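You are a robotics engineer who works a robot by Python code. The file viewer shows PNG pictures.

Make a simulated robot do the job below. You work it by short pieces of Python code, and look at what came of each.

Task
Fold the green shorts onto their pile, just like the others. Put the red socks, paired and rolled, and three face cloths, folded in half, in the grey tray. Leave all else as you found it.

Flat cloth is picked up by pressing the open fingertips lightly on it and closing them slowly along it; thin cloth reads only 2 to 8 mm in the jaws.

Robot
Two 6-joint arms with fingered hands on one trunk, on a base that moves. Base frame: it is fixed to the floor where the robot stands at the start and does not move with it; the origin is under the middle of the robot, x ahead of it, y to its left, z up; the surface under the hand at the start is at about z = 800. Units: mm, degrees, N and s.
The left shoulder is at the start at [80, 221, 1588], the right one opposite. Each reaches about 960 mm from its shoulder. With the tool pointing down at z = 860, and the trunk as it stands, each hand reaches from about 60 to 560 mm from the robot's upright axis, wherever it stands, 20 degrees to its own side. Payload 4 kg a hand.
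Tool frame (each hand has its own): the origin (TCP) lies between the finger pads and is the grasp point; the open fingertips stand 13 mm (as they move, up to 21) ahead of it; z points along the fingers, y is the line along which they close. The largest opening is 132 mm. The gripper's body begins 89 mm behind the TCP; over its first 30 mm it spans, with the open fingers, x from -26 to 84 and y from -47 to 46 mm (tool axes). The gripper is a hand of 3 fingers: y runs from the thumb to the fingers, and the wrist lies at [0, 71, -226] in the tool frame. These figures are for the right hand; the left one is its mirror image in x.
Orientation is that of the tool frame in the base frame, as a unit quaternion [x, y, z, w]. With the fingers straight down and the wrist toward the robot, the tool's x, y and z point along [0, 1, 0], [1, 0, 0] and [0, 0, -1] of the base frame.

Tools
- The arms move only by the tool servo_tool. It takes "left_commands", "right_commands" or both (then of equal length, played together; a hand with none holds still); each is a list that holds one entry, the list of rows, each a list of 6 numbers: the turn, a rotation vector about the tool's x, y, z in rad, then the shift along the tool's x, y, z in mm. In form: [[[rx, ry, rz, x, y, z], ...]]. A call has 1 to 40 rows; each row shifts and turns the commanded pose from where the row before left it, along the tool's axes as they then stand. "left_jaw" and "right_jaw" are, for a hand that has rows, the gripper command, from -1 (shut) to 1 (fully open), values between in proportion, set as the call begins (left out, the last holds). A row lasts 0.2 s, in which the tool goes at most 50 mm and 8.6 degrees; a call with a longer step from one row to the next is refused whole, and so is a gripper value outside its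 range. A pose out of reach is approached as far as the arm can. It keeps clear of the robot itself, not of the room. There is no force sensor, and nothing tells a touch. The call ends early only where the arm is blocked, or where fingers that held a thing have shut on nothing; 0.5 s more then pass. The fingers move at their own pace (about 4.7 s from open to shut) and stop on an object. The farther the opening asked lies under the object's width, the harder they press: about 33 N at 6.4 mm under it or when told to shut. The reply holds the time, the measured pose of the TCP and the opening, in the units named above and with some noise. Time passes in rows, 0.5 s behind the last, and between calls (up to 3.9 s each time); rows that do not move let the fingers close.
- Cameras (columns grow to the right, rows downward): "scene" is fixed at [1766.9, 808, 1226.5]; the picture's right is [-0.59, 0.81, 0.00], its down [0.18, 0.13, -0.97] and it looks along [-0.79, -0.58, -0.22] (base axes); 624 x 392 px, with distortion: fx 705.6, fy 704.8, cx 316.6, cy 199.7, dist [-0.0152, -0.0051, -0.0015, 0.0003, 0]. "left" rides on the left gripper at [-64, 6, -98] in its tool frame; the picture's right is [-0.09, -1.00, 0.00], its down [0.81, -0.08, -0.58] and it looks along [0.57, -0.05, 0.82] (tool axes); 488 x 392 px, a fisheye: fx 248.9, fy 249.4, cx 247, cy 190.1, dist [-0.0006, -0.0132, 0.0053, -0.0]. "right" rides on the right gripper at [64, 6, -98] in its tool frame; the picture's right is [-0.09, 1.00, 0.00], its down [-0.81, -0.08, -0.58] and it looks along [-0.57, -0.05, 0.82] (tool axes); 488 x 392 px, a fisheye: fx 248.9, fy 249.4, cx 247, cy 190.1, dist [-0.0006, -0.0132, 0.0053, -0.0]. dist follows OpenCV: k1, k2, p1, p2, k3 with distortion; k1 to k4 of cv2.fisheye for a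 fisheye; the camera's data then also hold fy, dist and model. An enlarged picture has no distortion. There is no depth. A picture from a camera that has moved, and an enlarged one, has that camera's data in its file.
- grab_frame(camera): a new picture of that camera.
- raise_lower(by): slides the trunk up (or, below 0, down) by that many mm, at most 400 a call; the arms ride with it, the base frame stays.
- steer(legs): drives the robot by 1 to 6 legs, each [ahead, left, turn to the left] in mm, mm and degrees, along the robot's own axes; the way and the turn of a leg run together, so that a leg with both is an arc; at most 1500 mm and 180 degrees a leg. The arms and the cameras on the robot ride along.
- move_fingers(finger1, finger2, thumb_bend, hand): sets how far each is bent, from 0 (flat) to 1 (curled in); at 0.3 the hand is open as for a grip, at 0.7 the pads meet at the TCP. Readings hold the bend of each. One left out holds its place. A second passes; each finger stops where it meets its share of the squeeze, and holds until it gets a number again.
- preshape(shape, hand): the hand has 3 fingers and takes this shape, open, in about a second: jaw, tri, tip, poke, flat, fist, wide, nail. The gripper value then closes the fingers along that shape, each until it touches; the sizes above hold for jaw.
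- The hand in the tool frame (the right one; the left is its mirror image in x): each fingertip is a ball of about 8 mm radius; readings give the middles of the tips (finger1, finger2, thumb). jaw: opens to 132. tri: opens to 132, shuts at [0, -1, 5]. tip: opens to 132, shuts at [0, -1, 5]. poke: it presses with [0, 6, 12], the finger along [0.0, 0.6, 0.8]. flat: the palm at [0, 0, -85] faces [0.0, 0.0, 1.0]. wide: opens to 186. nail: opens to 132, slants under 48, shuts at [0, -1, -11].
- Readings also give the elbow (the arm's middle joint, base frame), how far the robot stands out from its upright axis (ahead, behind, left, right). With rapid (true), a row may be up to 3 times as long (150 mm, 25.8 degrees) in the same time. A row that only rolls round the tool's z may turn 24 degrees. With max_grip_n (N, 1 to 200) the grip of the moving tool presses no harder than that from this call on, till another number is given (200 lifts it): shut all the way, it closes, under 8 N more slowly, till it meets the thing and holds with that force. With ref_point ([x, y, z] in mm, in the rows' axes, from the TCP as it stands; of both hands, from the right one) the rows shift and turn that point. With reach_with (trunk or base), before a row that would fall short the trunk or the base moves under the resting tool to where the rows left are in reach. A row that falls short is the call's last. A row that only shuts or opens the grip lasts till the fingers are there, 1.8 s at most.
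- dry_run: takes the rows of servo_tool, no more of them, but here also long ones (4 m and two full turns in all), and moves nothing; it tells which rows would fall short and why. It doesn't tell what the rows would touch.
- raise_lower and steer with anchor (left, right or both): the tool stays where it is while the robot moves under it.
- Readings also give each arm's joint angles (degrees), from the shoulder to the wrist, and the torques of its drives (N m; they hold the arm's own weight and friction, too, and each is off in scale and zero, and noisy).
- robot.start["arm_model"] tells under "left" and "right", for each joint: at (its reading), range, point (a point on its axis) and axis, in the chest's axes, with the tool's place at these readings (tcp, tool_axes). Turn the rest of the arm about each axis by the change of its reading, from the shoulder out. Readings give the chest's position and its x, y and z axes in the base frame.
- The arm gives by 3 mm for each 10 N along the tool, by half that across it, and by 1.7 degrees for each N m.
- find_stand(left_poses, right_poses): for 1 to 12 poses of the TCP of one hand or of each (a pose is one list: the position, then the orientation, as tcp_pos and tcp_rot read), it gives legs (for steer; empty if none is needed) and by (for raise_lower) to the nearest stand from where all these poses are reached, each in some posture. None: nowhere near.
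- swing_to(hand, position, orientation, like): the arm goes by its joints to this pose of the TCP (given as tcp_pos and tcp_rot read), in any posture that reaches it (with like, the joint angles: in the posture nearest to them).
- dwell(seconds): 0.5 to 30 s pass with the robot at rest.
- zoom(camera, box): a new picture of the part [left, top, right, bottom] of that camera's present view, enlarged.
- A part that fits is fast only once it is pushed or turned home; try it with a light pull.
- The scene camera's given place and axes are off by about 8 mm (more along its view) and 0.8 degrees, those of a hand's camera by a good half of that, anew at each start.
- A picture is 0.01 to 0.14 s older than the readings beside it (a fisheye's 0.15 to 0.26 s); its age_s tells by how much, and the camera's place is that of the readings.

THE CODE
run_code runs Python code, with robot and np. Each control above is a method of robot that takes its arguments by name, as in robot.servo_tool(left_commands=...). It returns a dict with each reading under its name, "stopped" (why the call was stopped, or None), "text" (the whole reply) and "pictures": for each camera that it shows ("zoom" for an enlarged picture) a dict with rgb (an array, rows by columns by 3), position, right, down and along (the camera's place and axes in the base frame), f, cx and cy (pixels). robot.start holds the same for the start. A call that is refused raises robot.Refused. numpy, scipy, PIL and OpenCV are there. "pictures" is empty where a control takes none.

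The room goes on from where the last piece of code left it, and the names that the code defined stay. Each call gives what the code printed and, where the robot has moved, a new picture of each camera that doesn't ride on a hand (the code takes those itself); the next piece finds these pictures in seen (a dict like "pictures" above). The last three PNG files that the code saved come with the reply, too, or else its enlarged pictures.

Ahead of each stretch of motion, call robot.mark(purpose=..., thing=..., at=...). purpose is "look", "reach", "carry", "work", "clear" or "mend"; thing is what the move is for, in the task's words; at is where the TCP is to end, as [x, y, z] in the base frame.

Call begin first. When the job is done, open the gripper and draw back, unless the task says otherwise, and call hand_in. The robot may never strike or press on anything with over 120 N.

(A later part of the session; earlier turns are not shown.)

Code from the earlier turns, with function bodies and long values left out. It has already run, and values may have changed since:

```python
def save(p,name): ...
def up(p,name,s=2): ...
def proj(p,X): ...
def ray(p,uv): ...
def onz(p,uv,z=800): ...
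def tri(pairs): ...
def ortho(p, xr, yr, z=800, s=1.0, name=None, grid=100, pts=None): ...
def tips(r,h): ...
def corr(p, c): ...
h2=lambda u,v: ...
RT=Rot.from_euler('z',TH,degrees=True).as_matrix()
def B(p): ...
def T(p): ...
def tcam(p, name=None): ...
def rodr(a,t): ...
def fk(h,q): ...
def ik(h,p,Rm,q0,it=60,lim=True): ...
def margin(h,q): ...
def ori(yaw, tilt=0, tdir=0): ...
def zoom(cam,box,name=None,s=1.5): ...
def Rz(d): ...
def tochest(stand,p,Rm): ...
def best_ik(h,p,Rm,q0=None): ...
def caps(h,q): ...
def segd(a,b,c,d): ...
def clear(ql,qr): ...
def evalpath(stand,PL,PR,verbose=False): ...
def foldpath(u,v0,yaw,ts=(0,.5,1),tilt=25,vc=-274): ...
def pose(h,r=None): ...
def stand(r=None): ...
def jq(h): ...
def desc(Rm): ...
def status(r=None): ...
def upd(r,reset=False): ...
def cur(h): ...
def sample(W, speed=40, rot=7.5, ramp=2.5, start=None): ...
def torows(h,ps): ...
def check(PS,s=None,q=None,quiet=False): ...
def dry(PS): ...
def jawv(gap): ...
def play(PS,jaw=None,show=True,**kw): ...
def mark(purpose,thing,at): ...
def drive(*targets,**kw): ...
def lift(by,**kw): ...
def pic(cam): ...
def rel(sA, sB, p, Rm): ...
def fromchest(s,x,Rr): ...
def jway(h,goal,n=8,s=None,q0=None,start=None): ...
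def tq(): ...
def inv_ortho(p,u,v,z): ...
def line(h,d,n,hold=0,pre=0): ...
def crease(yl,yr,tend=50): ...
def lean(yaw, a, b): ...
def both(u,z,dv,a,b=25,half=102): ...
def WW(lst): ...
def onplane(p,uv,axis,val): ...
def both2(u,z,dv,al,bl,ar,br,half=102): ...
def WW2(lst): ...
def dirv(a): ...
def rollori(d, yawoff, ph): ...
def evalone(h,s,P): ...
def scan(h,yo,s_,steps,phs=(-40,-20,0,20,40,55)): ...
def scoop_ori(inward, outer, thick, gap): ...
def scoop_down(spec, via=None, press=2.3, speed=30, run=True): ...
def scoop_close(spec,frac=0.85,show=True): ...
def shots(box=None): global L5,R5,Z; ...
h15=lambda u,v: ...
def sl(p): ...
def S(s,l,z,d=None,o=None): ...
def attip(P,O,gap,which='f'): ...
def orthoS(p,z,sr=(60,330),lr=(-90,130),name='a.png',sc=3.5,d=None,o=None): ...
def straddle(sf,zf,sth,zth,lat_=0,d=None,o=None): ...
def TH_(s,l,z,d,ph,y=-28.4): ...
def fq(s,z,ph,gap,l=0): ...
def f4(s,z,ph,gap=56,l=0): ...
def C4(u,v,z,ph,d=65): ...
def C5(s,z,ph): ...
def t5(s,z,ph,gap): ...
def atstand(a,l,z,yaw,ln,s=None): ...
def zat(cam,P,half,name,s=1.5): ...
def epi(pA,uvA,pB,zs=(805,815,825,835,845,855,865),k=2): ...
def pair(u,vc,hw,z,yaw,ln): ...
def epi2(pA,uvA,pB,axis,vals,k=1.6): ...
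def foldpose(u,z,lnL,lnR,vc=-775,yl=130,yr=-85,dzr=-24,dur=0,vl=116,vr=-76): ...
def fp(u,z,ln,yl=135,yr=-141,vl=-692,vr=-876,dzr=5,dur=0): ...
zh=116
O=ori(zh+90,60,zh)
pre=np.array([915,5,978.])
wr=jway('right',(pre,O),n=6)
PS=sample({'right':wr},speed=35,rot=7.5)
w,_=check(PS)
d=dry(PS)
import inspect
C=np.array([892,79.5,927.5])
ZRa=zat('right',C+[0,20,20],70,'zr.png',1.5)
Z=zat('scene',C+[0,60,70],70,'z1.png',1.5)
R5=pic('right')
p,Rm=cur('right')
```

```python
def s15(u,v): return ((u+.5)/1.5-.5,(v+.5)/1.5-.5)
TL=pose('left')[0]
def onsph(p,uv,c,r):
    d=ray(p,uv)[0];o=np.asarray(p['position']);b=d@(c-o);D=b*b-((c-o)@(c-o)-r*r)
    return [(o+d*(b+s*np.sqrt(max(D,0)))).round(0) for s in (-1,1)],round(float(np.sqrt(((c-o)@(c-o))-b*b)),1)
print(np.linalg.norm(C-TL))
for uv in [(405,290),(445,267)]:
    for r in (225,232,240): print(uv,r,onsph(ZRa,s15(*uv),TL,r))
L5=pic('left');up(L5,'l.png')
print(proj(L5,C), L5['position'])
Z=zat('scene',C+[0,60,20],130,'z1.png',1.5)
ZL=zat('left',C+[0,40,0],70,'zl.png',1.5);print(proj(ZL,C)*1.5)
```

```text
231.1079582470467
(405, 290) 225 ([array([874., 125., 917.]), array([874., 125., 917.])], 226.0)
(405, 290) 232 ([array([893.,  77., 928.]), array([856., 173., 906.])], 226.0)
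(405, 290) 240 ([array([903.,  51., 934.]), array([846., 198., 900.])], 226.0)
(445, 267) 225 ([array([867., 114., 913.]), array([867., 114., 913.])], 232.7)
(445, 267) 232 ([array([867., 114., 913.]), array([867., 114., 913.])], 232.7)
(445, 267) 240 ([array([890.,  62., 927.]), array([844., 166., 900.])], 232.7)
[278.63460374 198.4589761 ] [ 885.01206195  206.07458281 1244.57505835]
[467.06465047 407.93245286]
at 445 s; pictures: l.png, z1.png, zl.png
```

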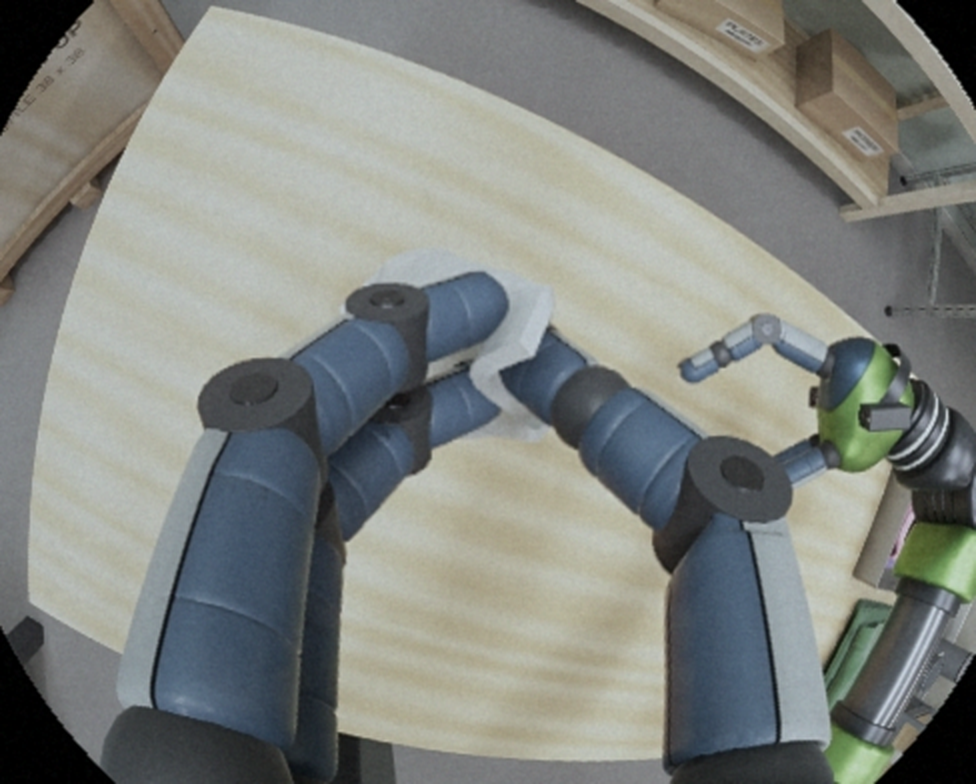

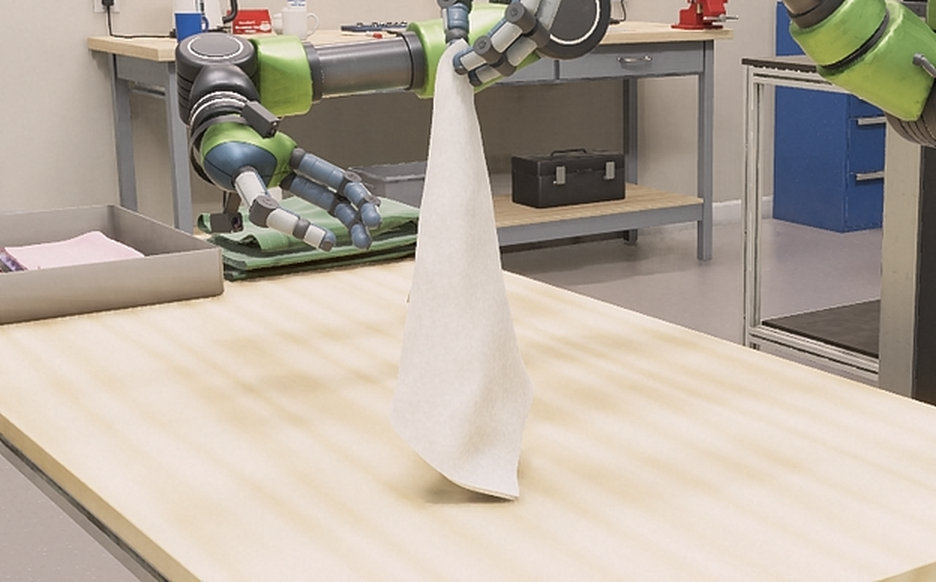

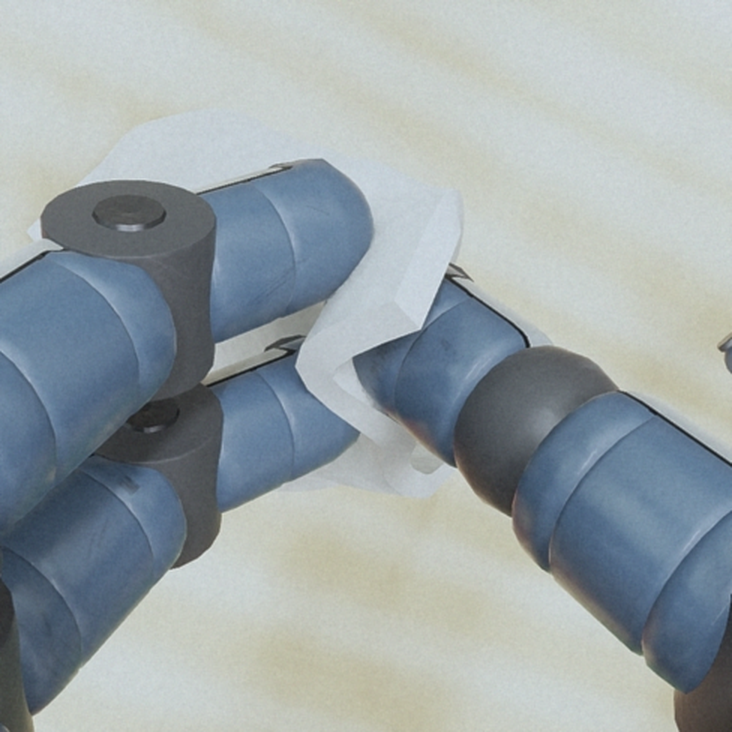

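```python
print(tri([(ZRa,s15(445,267)),(ZL,s15(425,465))]))
print(tri([(ZRa,s15(510,215)),(ZL,s15(420,495))]))
print(tri([(ZRa,s15(510,215)),(ZL,s15(340,485))]))
for uv in [(510,215),(470,250),(385,380),(400,470),(0,125),(200,190),(430,262)]:
    print(uv,[onplane(ZRa,[s15(*uv)],1,v)[0].round(0).tolist() for v in (90,110,130,150)])
T=C+np.array([-11,22,14.])
print(T)
O=ori(206,60,116)
PS=sample({'right':[(T-O[:,2]*45+[0,0,-8],O),(T,O)]},speed=22)
check(PS)
for g in (40,):
    for tip in ([12,8+g/2,5],[-12,8+g/2,5],[0,-9-g/2,4]): 
        P=T+O@tip; print(P.round(0),proj(ZRa,P)*1.5)
```

```text
(array([873.2,  86.4, 921. ]), [5.6, 5.6])
(array([860.4,  80. , 911. ]), [4.3, 4.3])
(array([850.3, 105.6, 902.4]), [1.1, 1.1])
(510, 215) [[860.0, 90.0, 907.0], [849.0, 110.0, 901.0], [838.0, 130.0, 895.0], [828.0, 150.0, 888.0]]
(470, 250) [[871.0, 90.0, 916.0], [861.0, 110.0, 910.0], [852.0, 130.0, 905.0], [842.0, 150.0, 899.0]]
(385, 380) [[895.0, 90.0, 945.0], [887.0, 110.0, 942.0], [880.0, 130.0, 940.0], [873.0, 150.0, 937.0]]
(400, 470) [[893.0, 90.0, 965.0], [886.0, 110.0, 965.0], [878.0, 130.0, 964.0], [871.0, 150.0, 964.0]]
(0, 125) [[967.0, 90.0, 894.0], [968.0, 110.0, 887.0], [968.0, 130.0, 879.0], [968.0, 150.0, 871.0]]
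(200, 190) [[931.0, 90.0, 905.0], [928.0, 110.0, 898.0], [924.0, 130.0, 892.0], [921.0, 150.0, 885.0]]
(430, 262) [[881.0, 90.0, 918.0], [873.0, 110.0, 913.0], [864.0, 130.0, 908.0], [856.0, 150.0, 903.0]]
[881.  101.5 941.5]
Traceback (most recent call last):
  File "code192", line 10, in <module>
    check(PS)
    ~~~~~^^^^
  File "code13", line 43, in check
    s=s or stand(); q=dict(q or {h:jq(h) for h in HS}); n=len(next(iter(PS.values()))); worst=dict(err=0,marg=999,clear=999,jump=0,elbz=9999); bad=[]
           ~~~~~^^
  File "code13", line 9, in stand
    r=r or G['r']; x,y,hd=r['robot x, y, heading']; p=T([x,y,0]); return (p[0],p[1],hd-TH,r['chest position'][2])
                                                      ~^^^^^^^^^
TypeError: 'numpy.ndarray' object is not callable
at 445 s; pictures: none, as the robot has not moved
```

```python
TP=T.copy()
import linecache,re
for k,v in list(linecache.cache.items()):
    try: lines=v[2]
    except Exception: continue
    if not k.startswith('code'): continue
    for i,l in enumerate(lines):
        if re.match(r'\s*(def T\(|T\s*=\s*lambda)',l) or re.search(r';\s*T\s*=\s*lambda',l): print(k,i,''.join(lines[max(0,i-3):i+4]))
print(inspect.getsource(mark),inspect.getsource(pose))
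```

```text
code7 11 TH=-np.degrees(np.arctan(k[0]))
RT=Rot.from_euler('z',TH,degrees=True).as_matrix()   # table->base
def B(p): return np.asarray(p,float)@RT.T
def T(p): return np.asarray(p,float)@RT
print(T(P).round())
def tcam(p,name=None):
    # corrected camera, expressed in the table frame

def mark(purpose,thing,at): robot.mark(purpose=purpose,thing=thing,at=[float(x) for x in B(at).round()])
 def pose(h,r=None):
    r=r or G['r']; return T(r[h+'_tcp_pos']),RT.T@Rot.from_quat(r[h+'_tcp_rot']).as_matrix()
at 445 s; pictures: none, as the robot has not moved
```

```python
def T(p): return np.asarray(p,float)@RT
status()
TP=np.array([877.,98.,939.])
for hd in (116,124,130,136,142):
    O2=ori(hd+90,60,hd)
    PS=sample({'right':[(TP-O2[:,2]*50+[0,0,-6],O2),(TP,O2)]},speed=22)
    print(hd,end=' ');check(PS)
    print('   ',[(TP+O2@np.array(t)).round(0).tolist() for t in ([12,28,5],[-12,28,5],[0,-29,4])], (TP+O2@np.array([84,0,-100])).round())
```

```text
t 444.6 stopped None stand [ 310.8  108.2   -0.6 1465.4]
  left [ 889.6  180.8 1135.2] ori 110.0 32.7 0 gap 0.0 q [-12.   8. 126.  28. -82. 120.] tipz [1134.5 1124.3 1132.1]
  right [915.    4.4 978.1] ori -154.1 59.9 116 gap 39.6 q [  9.  29.  56.  68. -80. 159.] tipz [965.1 985.6 975.7]
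116 check 8 rows {'err': 0.2, 'marg': 12.1, 'clear': 142.8, 'jump': 1.7, 'elbz': 1133.0} [] {'right': [-1.0, 22.0, 60.0, 69.0, -70.0, 160.0]}
    [[853.0, 84.0, 926.0], [847.0, 95.0, 947.0], [902.0, 114.0, 937.0]] [933. -18. 916.]
124 check 8 rows {'err': 0.2, 'marg': 14.2, 'clear': 141.0, 'jump': 2.6, 'elbz': 1153.6} [] {'right': [-2.0, 28.0, 51.0, 69.0, -76.0, 154.0]}
    [[855.0, 81.0, 926.0], [848.0, 91.0, 947.0], [899.0, 117.0, 937.0]] [949.  -9. 916.]
130 check 8 rows {'err': 0.2, 'marg': 14.5, 'clear': 138.0, 'jump': 7.2, 'elbz': 1161.7} [] {'right': [-2.0, 33.0, 42.0, 69.0, -79.0, 148.0]}
    [[857.0, 79.0, 926.0], [849.0, 88.0, 947.0], [897.0, 119.0, 937.0]] [960.  -1. 916.]
136 check 8 rows {'err': 985.1, 'marg': 0.0, 'clear': 122.3, 'jump': 296.6, 'elbz': 1162.8} [('r', 4, 6, 'c'), ('r', 6, 53, 'c'), ('r', 7, 985, 'b')] {'right': [-1.0, 124.0, 2.0, 92.0, -61.0, -172.0]}
    [[859.0, 77.0, 926.0], [850.0, 85.0, 947.0], [895.0, 121.0, 937.0]] [970.   9. 916.]
142 check 9 rows {'err': 25.8, 'marg': 12.4, 'clear': 123.0, 'jump': 21.8, 'elbz': 1163.6} [('r', 3, 3, 'c'), ('r', 4, 23, 'c'), ('r', 5, 26, 'c'), ('r', 6, 18, 'c'), ('r', 7, 12, 'c'), ('r', 8, 12, 'c')] {'right': [-4.0, 45.0, 21.0, 67.0, -85.0, 136.0]}
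    [[861.0, 75.0, 926.0], [852.0, 82.0, 947.0], [892.0, 123.0, 937.0]] [978.  19. 916.]
at 445 s; pictures: none, as the robot has not moved
```

```python
TP=np.array([878.,97.,939.]);O2=ori(214,60,124)
PS=sample({'right':[(TP-O2[:,2]*50+[0,0,-6],O2),(TP,O2)]},speed=22)
check(PS)
mark('reach','white face cloth',TP)
play(PS)
R5=pic('right');up(R5,'r.png')
ZRa=zat('right',TP,70,'zr.png',1.5)
Z=zat('scene',TP+[0,40,40],70,'z1.png',1.5)
```

```text
check 8 rows {'err': 0.2, 'marg': 14.2, 'clear': 142.0, 'jump': 2.8, 'elbz': 1154.5} [] {'right': [-1.0, 28.0, 50.0, 69.0, -76.0, 153.0]}
t 446.5 stopped None stand [ 310.8  108.2   -0.6 1465.4]
  left [ 889.7  181.1 1135.1] ori 110.0 32.7 0 gap 0.0 q [-12.   8. 126.  28. -82. 120.] tipz [1134.4 1124.2 1132. ]
  right [878.1  96.3 939.2] ori -146.1 59.7 124 gap 39.6 q [ -2.  28.  52.  69. -76. 154.] tipz [926.3 946.8 936.7]
at 447 s; pictures: scene, r.png, zr.png, z1.png
```

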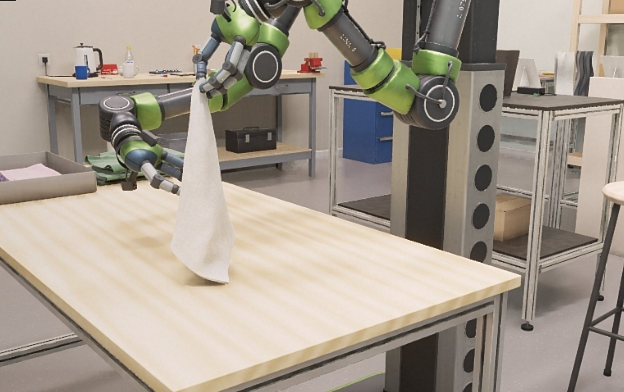

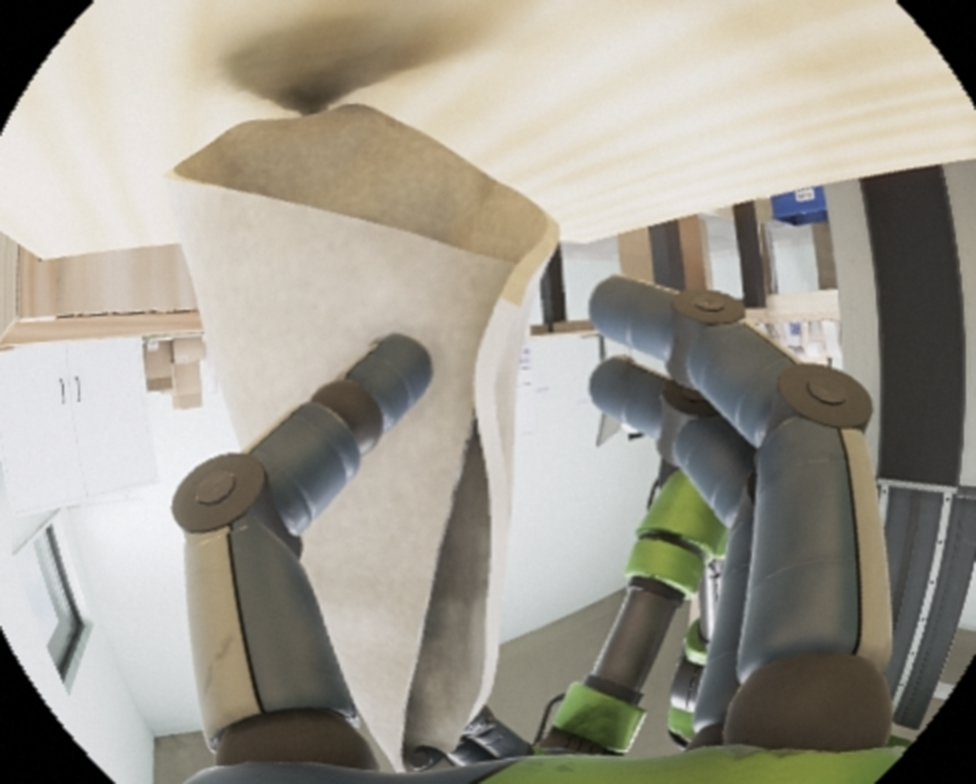

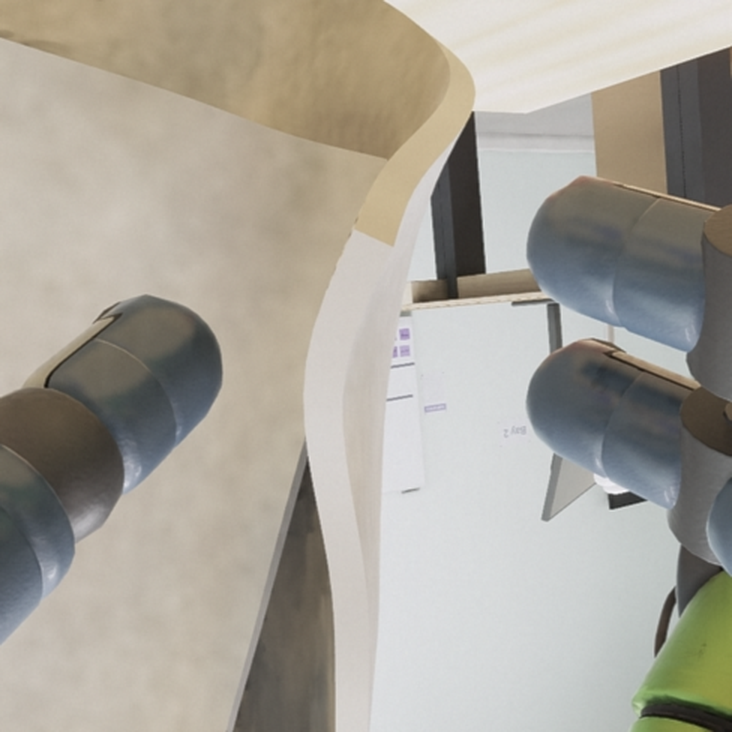

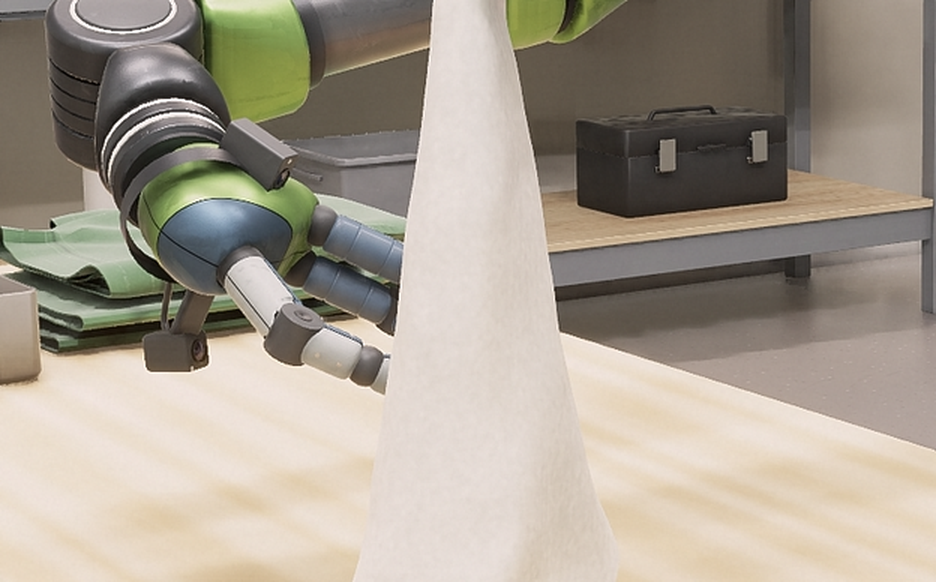

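```python
print(proj(ZRa,C)*1.5)
o=np.array([961,-104,971.]);pc,Rc=pose('right')
# old ray
ZRb=ZRa
d=(C-o)/np.linalg.norm(C-o)
def tri2(rays):
    A=np.zeros((3,3));b=np.zeros(3)
    for o,d in rays:
        M=np.eye(3)-np.outer(d,d);A+=M;b+=M@o
    X=np.linalg.solve(A,b);return X.round(1),[round(float(np.linalg.norm((np.eye(3)-np.outer(d,d))@(X-o))),1) for o,d in rays]
X,e=tri2([(o,d),(np.asarray(ZRb['position']),ray(ZRb,s15(375,237))[0])]);print(X,e,Rc.T@(X-pc))
print(Rc.T@(C-pc), ZRb['position'])
for uv in [(460,100),(385,160),(325,380)]:
    print(uv,[onplane(ZRb,[s15(*uv)],1,v)[0].round(0).tolist() for v in (90,100,110,120,130)])
```

```text
[330.9570181  276.14625432]
[893.5  71.3 926.8] [2.8, 2.8] [ 25.49990242   1.13698786 -19.05464877]
[ 21.03428333  -2.20361308 -12.8193756 ] [942.68764955  -6.3190095  931.55142292]
(460, 100) [[865.0, 90.0, 906.0], [857.0, 100.0, 904.0], [849.0, 110.0, 901.0], [841.0, 120.0, 898.0], [833.0, 130.0, 896.0]]
(385, 160) [[877.0, 90.0, 914.0], [870.0, 100.0, 912.0], [863.0, 110.0, 910.0], [857.0, 120.0, 908.0], [850.0, 130.0, 906.0]]
(325, 380) [[888.0, 90.0, 939.0], [882.0, 100.0, 940.0], [876.0, 110.0, 940.0], [871.0, 120.0, 941.0], [865.0, 130.0, 942.0]]
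at 447 s; pictures: none, as the robot has not moved
```

```python
mark('reach','white face cloth',TP)
r=play({'right':[cur('right')]*9},jaw={'right':0},max_grip_n=14)
print({k:v for k,v in r.items() if 'bend' in k})
R5=pic('right');up(R5,'r.png')
ZRa=zat('right',TP,70,'zr.png',1.5)
```

```text
t 450.9 stopped None stand [ 310.8  108.2   -0.6 1465.4]
  left [ 889.8  181.1 1135.1] ori 110.0 32.7 0 gap 0.0 q [-12.   8. 126.  28. -82. 120.] tipz [1134.4 1124.2 1132. ]
  right [878.1  96.4 939.1] ori -146.0 59.7 124 gap 0.0 q [ -2.  28.  52.  69. -76. 154.] tipz [926.  945.9 937.2]
{'left_bend': [0.7, 0.71, 0.7], 'right_bend': [0.71, 0.71, 0.7]}
at 451 s; pictures: scene, r.png, zr.png
```

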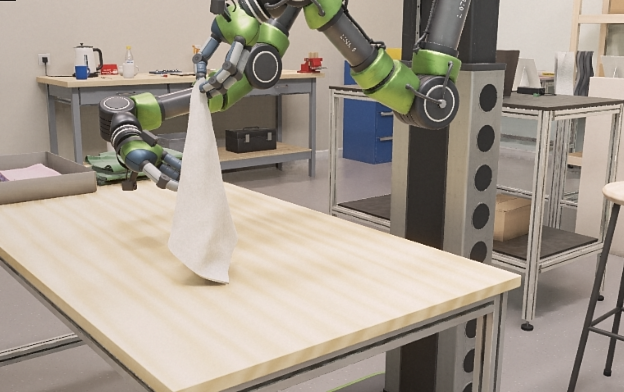

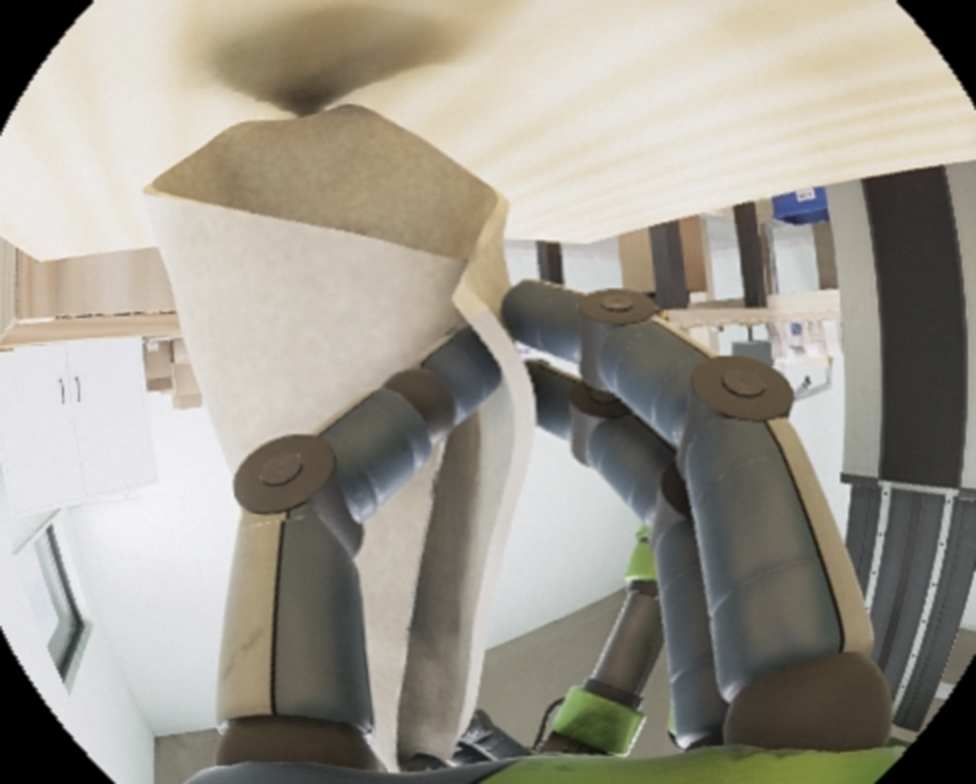

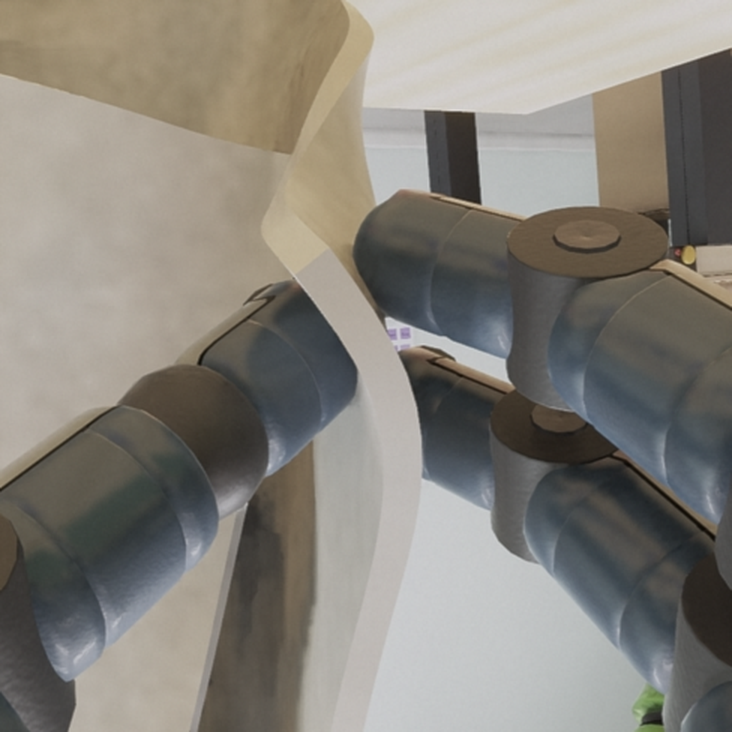

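```python
ks=[k for k in linecache.cache if k.startswith('code')]
ks.sort(key=lambda k:int(k[4:]))
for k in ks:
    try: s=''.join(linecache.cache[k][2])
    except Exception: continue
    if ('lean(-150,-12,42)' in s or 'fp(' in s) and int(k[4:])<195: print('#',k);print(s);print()
```

```text
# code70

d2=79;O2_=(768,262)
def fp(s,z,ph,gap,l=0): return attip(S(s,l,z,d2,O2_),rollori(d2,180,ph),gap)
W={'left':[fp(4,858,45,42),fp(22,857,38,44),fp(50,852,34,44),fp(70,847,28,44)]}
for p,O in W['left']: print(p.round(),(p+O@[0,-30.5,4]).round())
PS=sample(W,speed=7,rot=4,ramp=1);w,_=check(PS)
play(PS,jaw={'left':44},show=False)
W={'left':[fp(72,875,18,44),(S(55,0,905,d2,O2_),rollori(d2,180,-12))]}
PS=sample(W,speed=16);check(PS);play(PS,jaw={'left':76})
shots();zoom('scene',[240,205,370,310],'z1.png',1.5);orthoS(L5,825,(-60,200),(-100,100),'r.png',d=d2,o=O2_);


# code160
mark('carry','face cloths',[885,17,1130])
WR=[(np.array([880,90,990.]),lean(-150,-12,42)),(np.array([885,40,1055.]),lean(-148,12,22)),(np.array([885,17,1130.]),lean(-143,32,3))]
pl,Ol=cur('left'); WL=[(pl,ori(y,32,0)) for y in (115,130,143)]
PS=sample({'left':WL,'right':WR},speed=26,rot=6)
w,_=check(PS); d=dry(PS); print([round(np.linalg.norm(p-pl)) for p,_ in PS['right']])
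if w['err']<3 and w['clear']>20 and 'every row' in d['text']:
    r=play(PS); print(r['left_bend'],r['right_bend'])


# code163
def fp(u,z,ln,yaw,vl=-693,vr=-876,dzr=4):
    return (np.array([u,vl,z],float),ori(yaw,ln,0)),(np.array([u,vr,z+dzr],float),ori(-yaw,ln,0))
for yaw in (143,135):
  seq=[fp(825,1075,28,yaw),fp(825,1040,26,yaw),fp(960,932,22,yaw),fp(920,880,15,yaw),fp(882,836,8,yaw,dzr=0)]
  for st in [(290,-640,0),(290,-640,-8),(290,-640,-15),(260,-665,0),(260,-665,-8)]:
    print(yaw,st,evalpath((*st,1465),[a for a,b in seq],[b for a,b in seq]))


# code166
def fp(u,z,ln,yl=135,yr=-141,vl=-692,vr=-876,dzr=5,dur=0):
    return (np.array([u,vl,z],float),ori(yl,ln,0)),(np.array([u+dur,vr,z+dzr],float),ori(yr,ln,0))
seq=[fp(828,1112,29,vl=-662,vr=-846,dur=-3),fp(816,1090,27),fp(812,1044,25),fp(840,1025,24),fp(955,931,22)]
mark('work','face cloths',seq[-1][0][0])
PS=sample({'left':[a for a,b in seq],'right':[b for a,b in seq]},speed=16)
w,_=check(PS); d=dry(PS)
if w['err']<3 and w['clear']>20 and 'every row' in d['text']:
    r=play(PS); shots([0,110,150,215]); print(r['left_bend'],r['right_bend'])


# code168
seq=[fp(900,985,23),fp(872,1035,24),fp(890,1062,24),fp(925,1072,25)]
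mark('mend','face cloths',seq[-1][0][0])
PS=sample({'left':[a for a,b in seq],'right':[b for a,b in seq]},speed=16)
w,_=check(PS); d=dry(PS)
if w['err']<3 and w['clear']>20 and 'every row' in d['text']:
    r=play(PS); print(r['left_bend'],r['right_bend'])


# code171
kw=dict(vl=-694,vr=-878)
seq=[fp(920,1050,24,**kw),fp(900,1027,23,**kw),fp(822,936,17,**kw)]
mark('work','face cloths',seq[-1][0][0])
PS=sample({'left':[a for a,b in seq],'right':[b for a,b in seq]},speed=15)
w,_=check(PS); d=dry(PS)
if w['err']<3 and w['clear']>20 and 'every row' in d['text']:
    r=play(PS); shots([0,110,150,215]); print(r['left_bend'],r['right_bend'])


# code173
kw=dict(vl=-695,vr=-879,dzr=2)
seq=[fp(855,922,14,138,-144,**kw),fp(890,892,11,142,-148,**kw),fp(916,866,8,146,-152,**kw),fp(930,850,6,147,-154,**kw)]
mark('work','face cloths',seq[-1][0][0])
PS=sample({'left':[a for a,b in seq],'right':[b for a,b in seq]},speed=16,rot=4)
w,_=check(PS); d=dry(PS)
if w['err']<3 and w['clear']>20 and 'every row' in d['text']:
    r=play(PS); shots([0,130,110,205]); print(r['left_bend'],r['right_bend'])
at 451 s; pictures: none, as the robot has not moved
```

```python
mark('carry','face cloths',[890,-16,1133])
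WR=[(np.array([882,58,977.]),lean(-149,-14,43)),(np.array([888,4,1048.]),lean(-147,10,24)),(np.array([890,-16,1133.]),lean(-141,30,3))]
pl,Ol=cur('left'); WL=[(pl,ori(y,a,0)) for y,a in ((114,32),(126,31),(137,30))]
PS=sample({'left':WL,'right':WR},speed=26,rot=6)
w,_=check(PS); d=dry(PS); print([round(np.linalg.norm(p-pl)) for p,_ in PS['right']])
if w['err']<3 and w['clear']>20 and 'every row' in d['text']:
    r=play(PS); print(r['left_bend'],r['right_bend'])
    L5=pic('left');R5=pic('right');up(L5,'l.png');up(R5,'r.png');Z=zat('scene',[900,80,990],150,'z1.png',1.5)
```

```text
check 17 rows {'err': 0.2, 'marg': 14.1, 'clear': 101.7, 'jump': 8.8, 'elbz': 1095.1} [] {'left': [-16.0, 6.0, 127.0, 12.0, -70.0, 148.0], 'right': [-8.0, 4.0, 128.0, 21.0, -69.0, 146.0]}
dry: every row is in reach
left fingertips at the last pose, as now bent (base frame): [[915.0, -49.0, 1131.0], [897.0, -64.0, 1125.0], [911.0, -67.0, 1133.0]]
right fingertips at the last pose, as now bent (base frame): [[855.0, -264.0, 1129.0], [849.0, -242.0, 1122.0], [864.0, -247.0, 1133.0]]
[212, 210, 206, 203, 200, 198, 197, 197, 197, 197, 195, 195, 195, 196, 196, 196, 196]
t 454.8 stopped None stand [ 310.8  108.2   -0.6 1465.4]
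  left [ 889.5  180.8 1135.1] ori 136.9 29.9 0 gap 0.0 q [-16.   6. 127.  12. -70. 148.] tipz [1132.3 1125.3 1133.1]
  right [ 889.3  -16.  1132.6] ori -140.9 30.0 5 gap 0.0 q [ -8.   5. 128.  20. -69. 146.] tipz [1128.6 1122.1 1131.9]
[0.7, 0.71, 0.7] [0.71, 0.71, 0.7]
at 456 s; pictures: scene, l.png, r.png, z1.png
```

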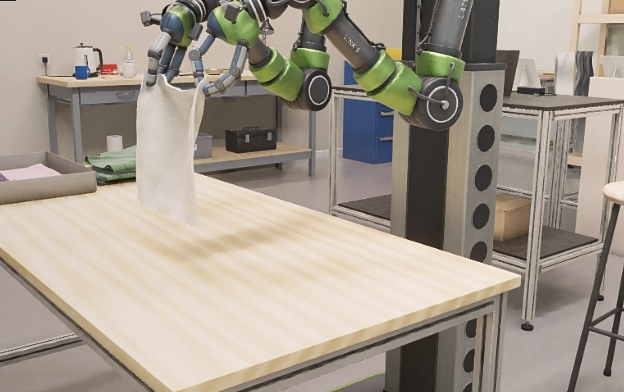

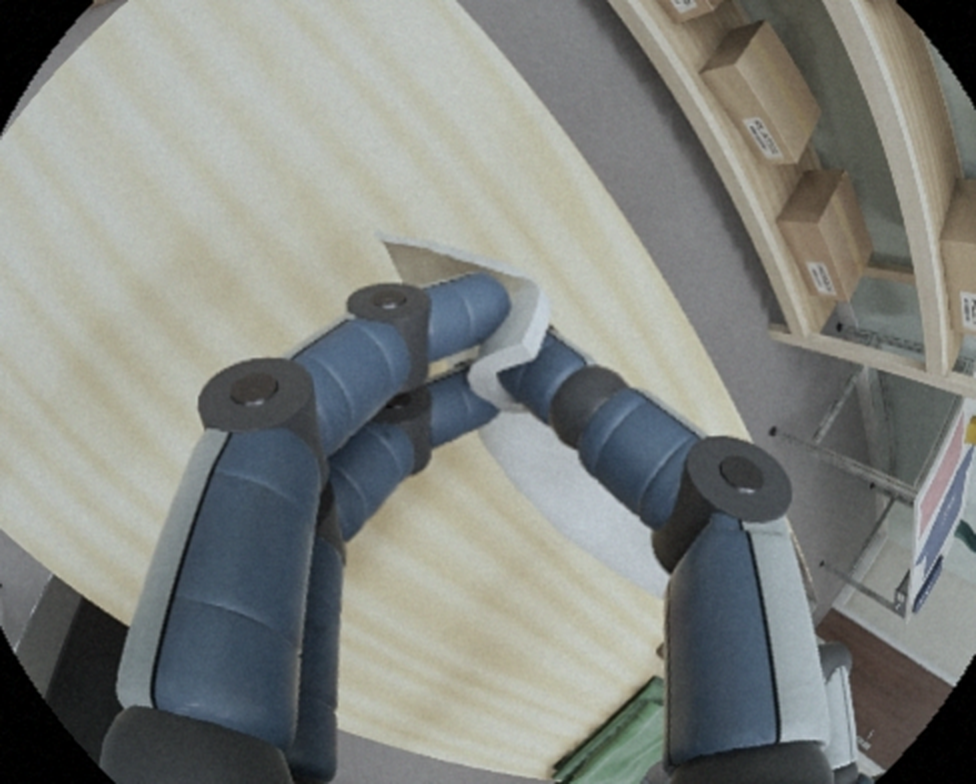

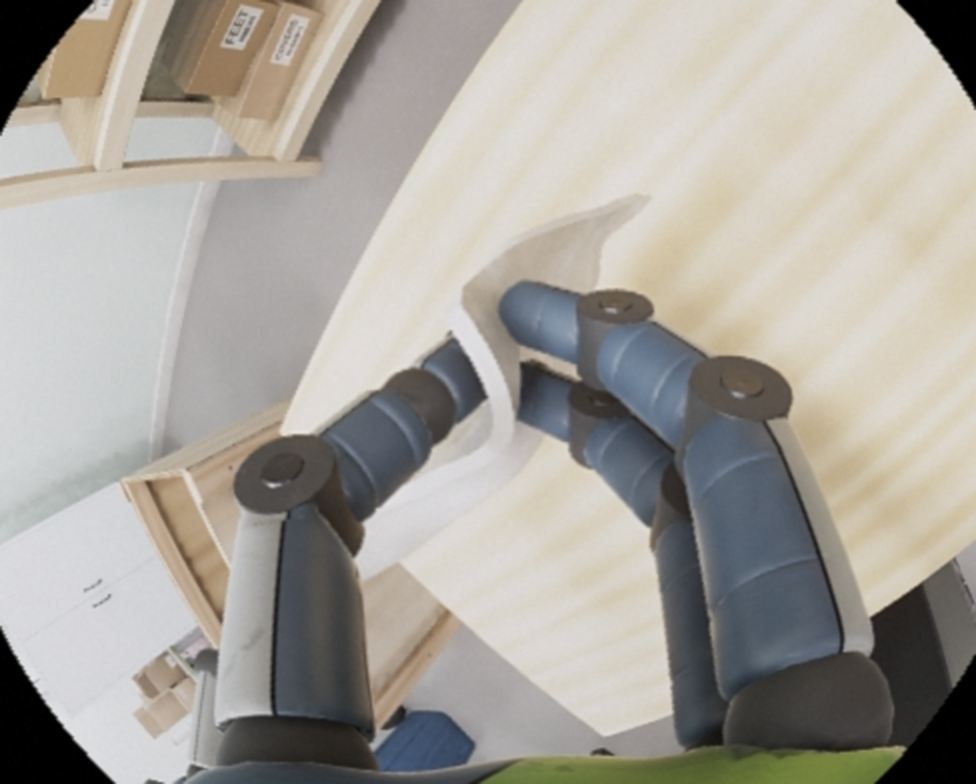

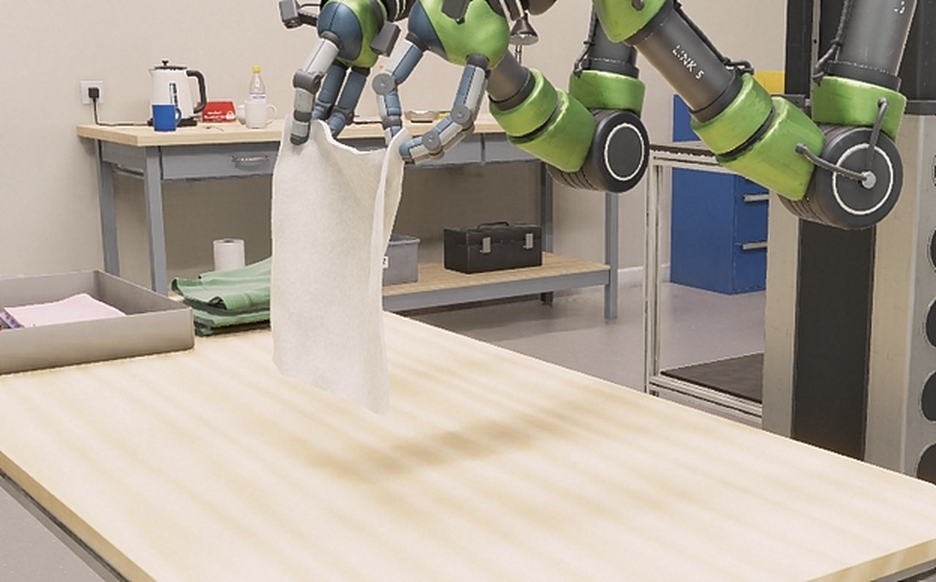

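```python
L5=pic('left');R5=pic('right');up(L5,'l.png');up(R5,'r.png');Z=zat('scene',[900,80,1010],90,'z1.png',2)
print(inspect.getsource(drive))
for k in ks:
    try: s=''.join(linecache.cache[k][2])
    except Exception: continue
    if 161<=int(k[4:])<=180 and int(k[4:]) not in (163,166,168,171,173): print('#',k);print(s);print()
```

```text
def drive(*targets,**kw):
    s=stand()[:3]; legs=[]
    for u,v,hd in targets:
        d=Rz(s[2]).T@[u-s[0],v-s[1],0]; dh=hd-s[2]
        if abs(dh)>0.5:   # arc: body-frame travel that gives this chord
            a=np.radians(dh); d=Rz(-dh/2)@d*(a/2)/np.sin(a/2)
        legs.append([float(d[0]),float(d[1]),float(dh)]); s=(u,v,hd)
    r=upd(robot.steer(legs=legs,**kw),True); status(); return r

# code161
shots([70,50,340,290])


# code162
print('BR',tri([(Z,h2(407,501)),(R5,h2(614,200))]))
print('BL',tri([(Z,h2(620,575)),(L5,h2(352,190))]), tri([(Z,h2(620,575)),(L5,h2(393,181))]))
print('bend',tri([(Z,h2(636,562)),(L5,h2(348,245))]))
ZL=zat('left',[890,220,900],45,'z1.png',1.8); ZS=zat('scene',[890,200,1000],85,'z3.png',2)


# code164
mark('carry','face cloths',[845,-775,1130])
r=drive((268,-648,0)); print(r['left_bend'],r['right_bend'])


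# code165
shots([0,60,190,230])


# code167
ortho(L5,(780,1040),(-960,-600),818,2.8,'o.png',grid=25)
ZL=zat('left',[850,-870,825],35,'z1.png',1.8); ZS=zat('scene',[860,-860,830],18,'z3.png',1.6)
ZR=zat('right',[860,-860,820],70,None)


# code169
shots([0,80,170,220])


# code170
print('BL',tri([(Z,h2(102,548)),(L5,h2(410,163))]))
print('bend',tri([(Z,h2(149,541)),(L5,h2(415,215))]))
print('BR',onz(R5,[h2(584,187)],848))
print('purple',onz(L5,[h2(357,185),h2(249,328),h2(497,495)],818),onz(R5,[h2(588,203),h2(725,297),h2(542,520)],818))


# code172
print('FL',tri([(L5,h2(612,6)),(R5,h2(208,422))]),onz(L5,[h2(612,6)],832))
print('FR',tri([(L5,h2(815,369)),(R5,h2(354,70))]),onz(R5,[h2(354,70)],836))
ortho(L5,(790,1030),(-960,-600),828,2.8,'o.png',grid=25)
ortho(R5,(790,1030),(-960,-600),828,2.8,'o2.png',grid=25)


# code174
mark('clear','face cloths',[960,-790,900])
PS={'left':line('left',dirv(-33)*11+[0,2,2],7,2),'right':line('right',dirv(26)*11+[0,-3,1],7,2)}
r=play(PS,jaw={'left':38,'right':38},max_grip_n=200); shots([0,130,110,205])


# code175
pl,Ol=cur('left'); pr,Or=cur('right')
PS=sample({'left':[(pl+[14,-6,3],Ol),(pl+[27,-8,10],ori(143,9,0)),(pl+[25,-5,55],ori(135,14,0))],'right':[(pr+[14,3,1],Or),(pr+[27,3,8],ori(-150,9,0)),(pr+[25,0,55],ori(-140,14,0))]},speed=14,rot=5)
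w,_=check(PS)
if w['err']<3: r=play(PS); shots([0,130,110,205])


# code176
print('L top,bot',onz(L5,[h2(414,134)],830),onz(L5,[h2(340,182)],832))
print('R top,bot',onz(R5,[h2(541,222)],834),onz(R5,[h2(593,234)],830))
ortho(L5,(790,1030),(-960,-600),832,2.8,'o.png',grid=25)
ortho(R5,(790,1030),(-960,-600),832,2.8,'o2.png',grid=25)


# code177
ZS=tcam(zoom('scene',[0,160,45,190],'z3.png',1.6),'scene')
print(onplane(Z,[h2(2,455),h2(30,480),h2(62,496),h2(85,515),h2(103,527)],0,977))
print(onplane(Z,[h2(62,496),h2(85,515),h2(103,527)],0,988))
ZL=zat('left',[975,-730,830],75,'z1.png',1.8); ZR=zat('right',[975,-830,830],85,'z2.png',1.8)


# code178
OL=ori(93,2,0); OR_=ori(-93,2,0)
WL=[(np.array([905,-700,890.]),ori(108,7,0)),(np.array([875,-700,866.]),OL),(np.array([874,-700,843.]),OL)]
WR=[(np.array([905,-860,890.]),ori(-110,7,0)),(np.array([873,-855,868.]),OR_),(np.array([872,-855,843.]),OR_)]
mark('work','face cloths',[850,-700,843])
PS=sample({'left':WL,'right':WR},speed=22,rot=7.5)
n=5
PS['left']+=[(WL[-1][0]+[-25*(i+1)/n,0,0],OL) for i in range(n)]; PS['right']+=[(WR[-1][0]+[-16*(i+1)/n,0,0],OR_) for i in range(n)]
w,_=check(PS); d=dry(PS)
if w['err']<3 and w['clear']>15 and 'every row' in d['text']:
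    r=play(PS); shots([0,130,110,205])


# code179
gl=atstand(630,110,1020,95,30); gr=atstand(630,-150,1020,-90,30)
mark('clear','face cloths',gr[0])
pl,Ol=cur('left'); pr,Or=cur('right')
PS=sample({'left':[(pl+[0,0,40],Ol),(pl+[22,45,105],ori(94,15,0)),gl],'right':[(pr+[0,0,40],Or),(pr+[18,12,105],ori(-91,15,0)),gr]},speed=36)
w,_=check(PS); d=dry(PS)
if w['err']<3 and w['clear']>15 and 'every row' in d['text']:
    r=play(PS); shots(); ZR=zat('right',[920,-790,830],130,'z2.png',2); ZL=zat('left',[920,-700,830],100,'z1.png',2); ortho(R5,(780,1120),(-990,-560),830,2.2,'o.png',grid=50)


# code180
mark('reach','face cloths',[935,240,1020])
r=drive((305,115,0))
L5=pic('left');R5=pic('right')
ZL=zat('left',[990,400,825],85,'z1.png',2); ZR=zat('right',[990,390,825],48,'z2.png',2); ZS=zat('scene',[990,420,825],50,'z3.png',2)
at 456 s; pictures: l.png, r.png, z1.png
```

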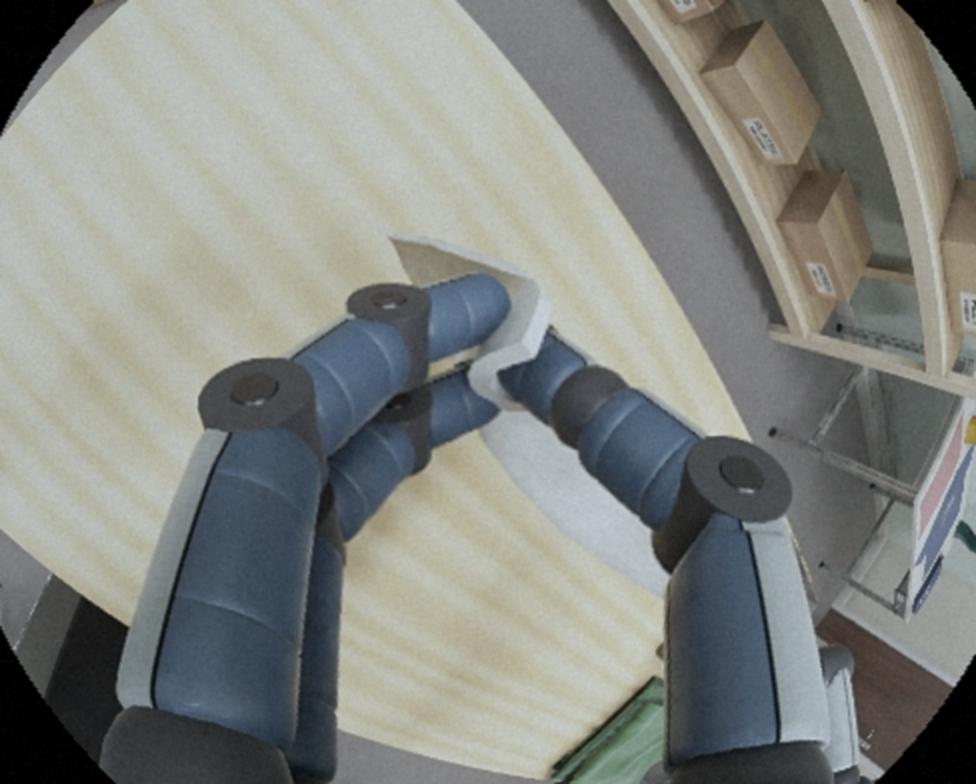

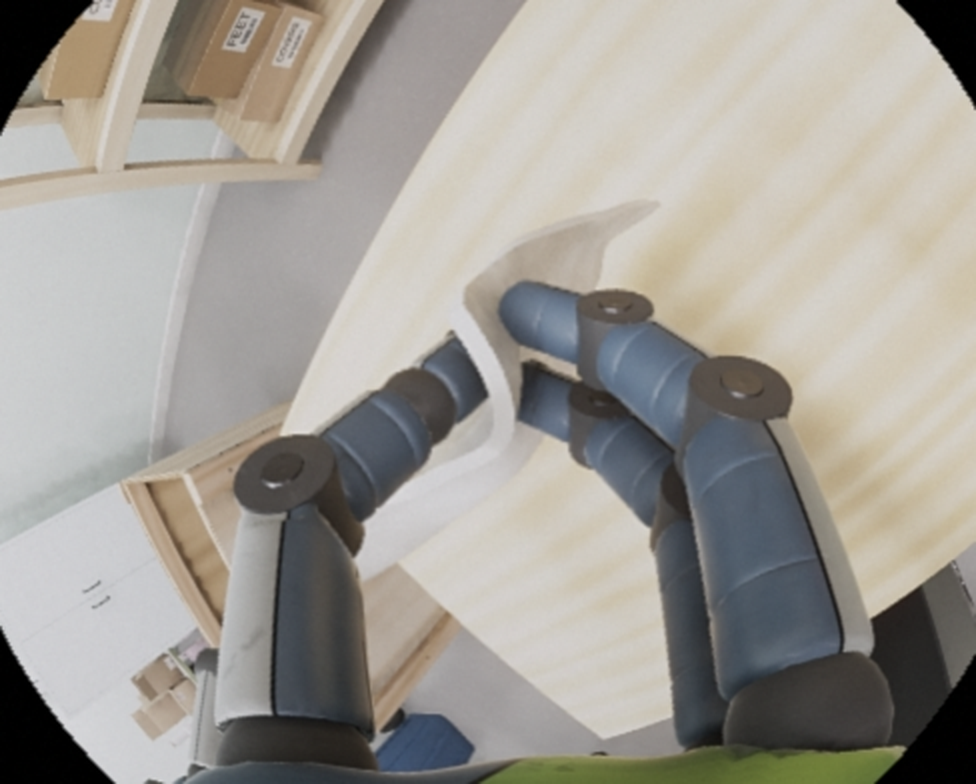

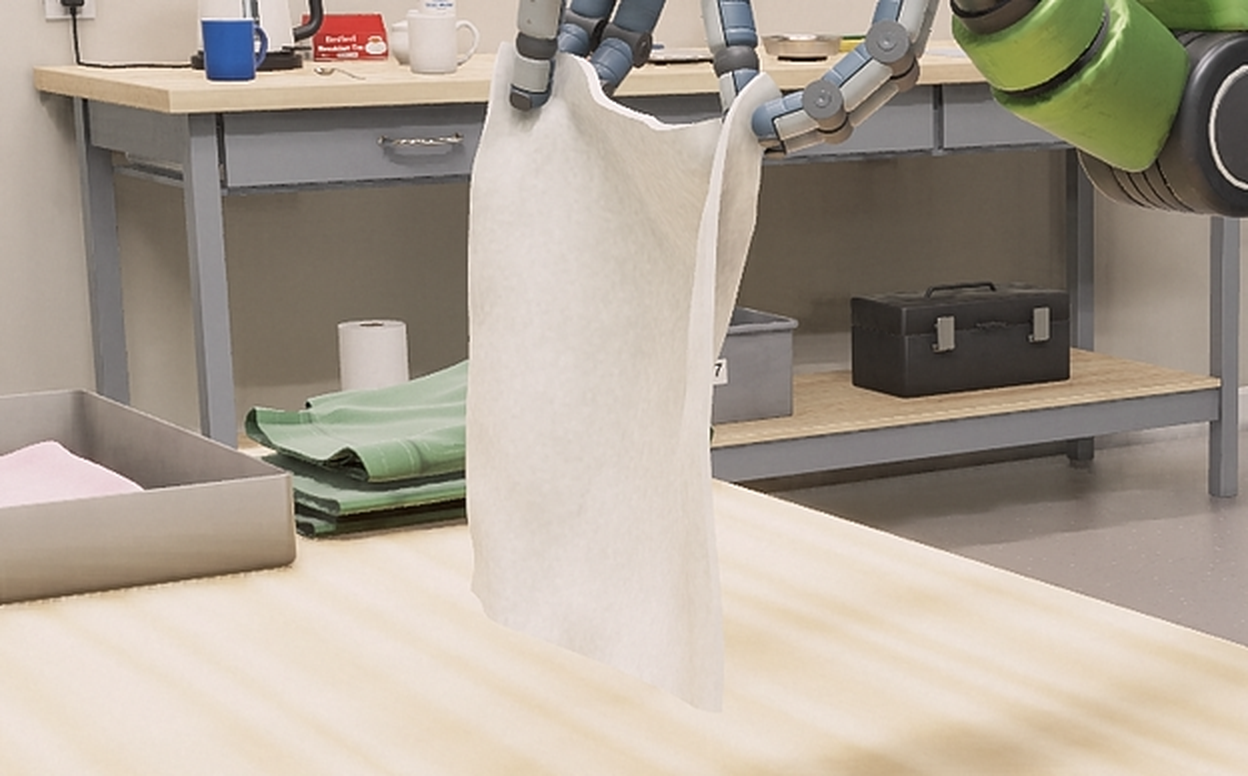

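```python
print('BR',tri([(Z,h2(471,590)),(R5,h2(659,204))]))
print('BL',tri([(Z,h2(720,712)),(L5,h2(390,238))]))
print('bendR',tri([(Z,h2(490,620)),(R5,h2(604,248))]))
print('TR',tri([(Z,h2(501,43)),(R5,h2(452,328))]))
print('TL',tri([(Z,h2(762,74)),(L5,h2(528,358))]))
ZT=zat('scene',[900,-760,830],30,'z3.png',2)
```

```text
BR (array([916.3, -54.7, 900.3]), [0.8, 0.8])
BL (array([925.5, 189.5, 898.2]), [4.8, 4.8])
bendR (array([927.9,  -6.4, 897.1]), [0.6, 0.6])
TR (array([ 902. ,  -25.6, 1151.1]), [0.2, 0.2])
TL (array([ 891.7,  182.9, 1149.3]), [1.9, 1.9])
at 456 s; pictures: z3.png
```

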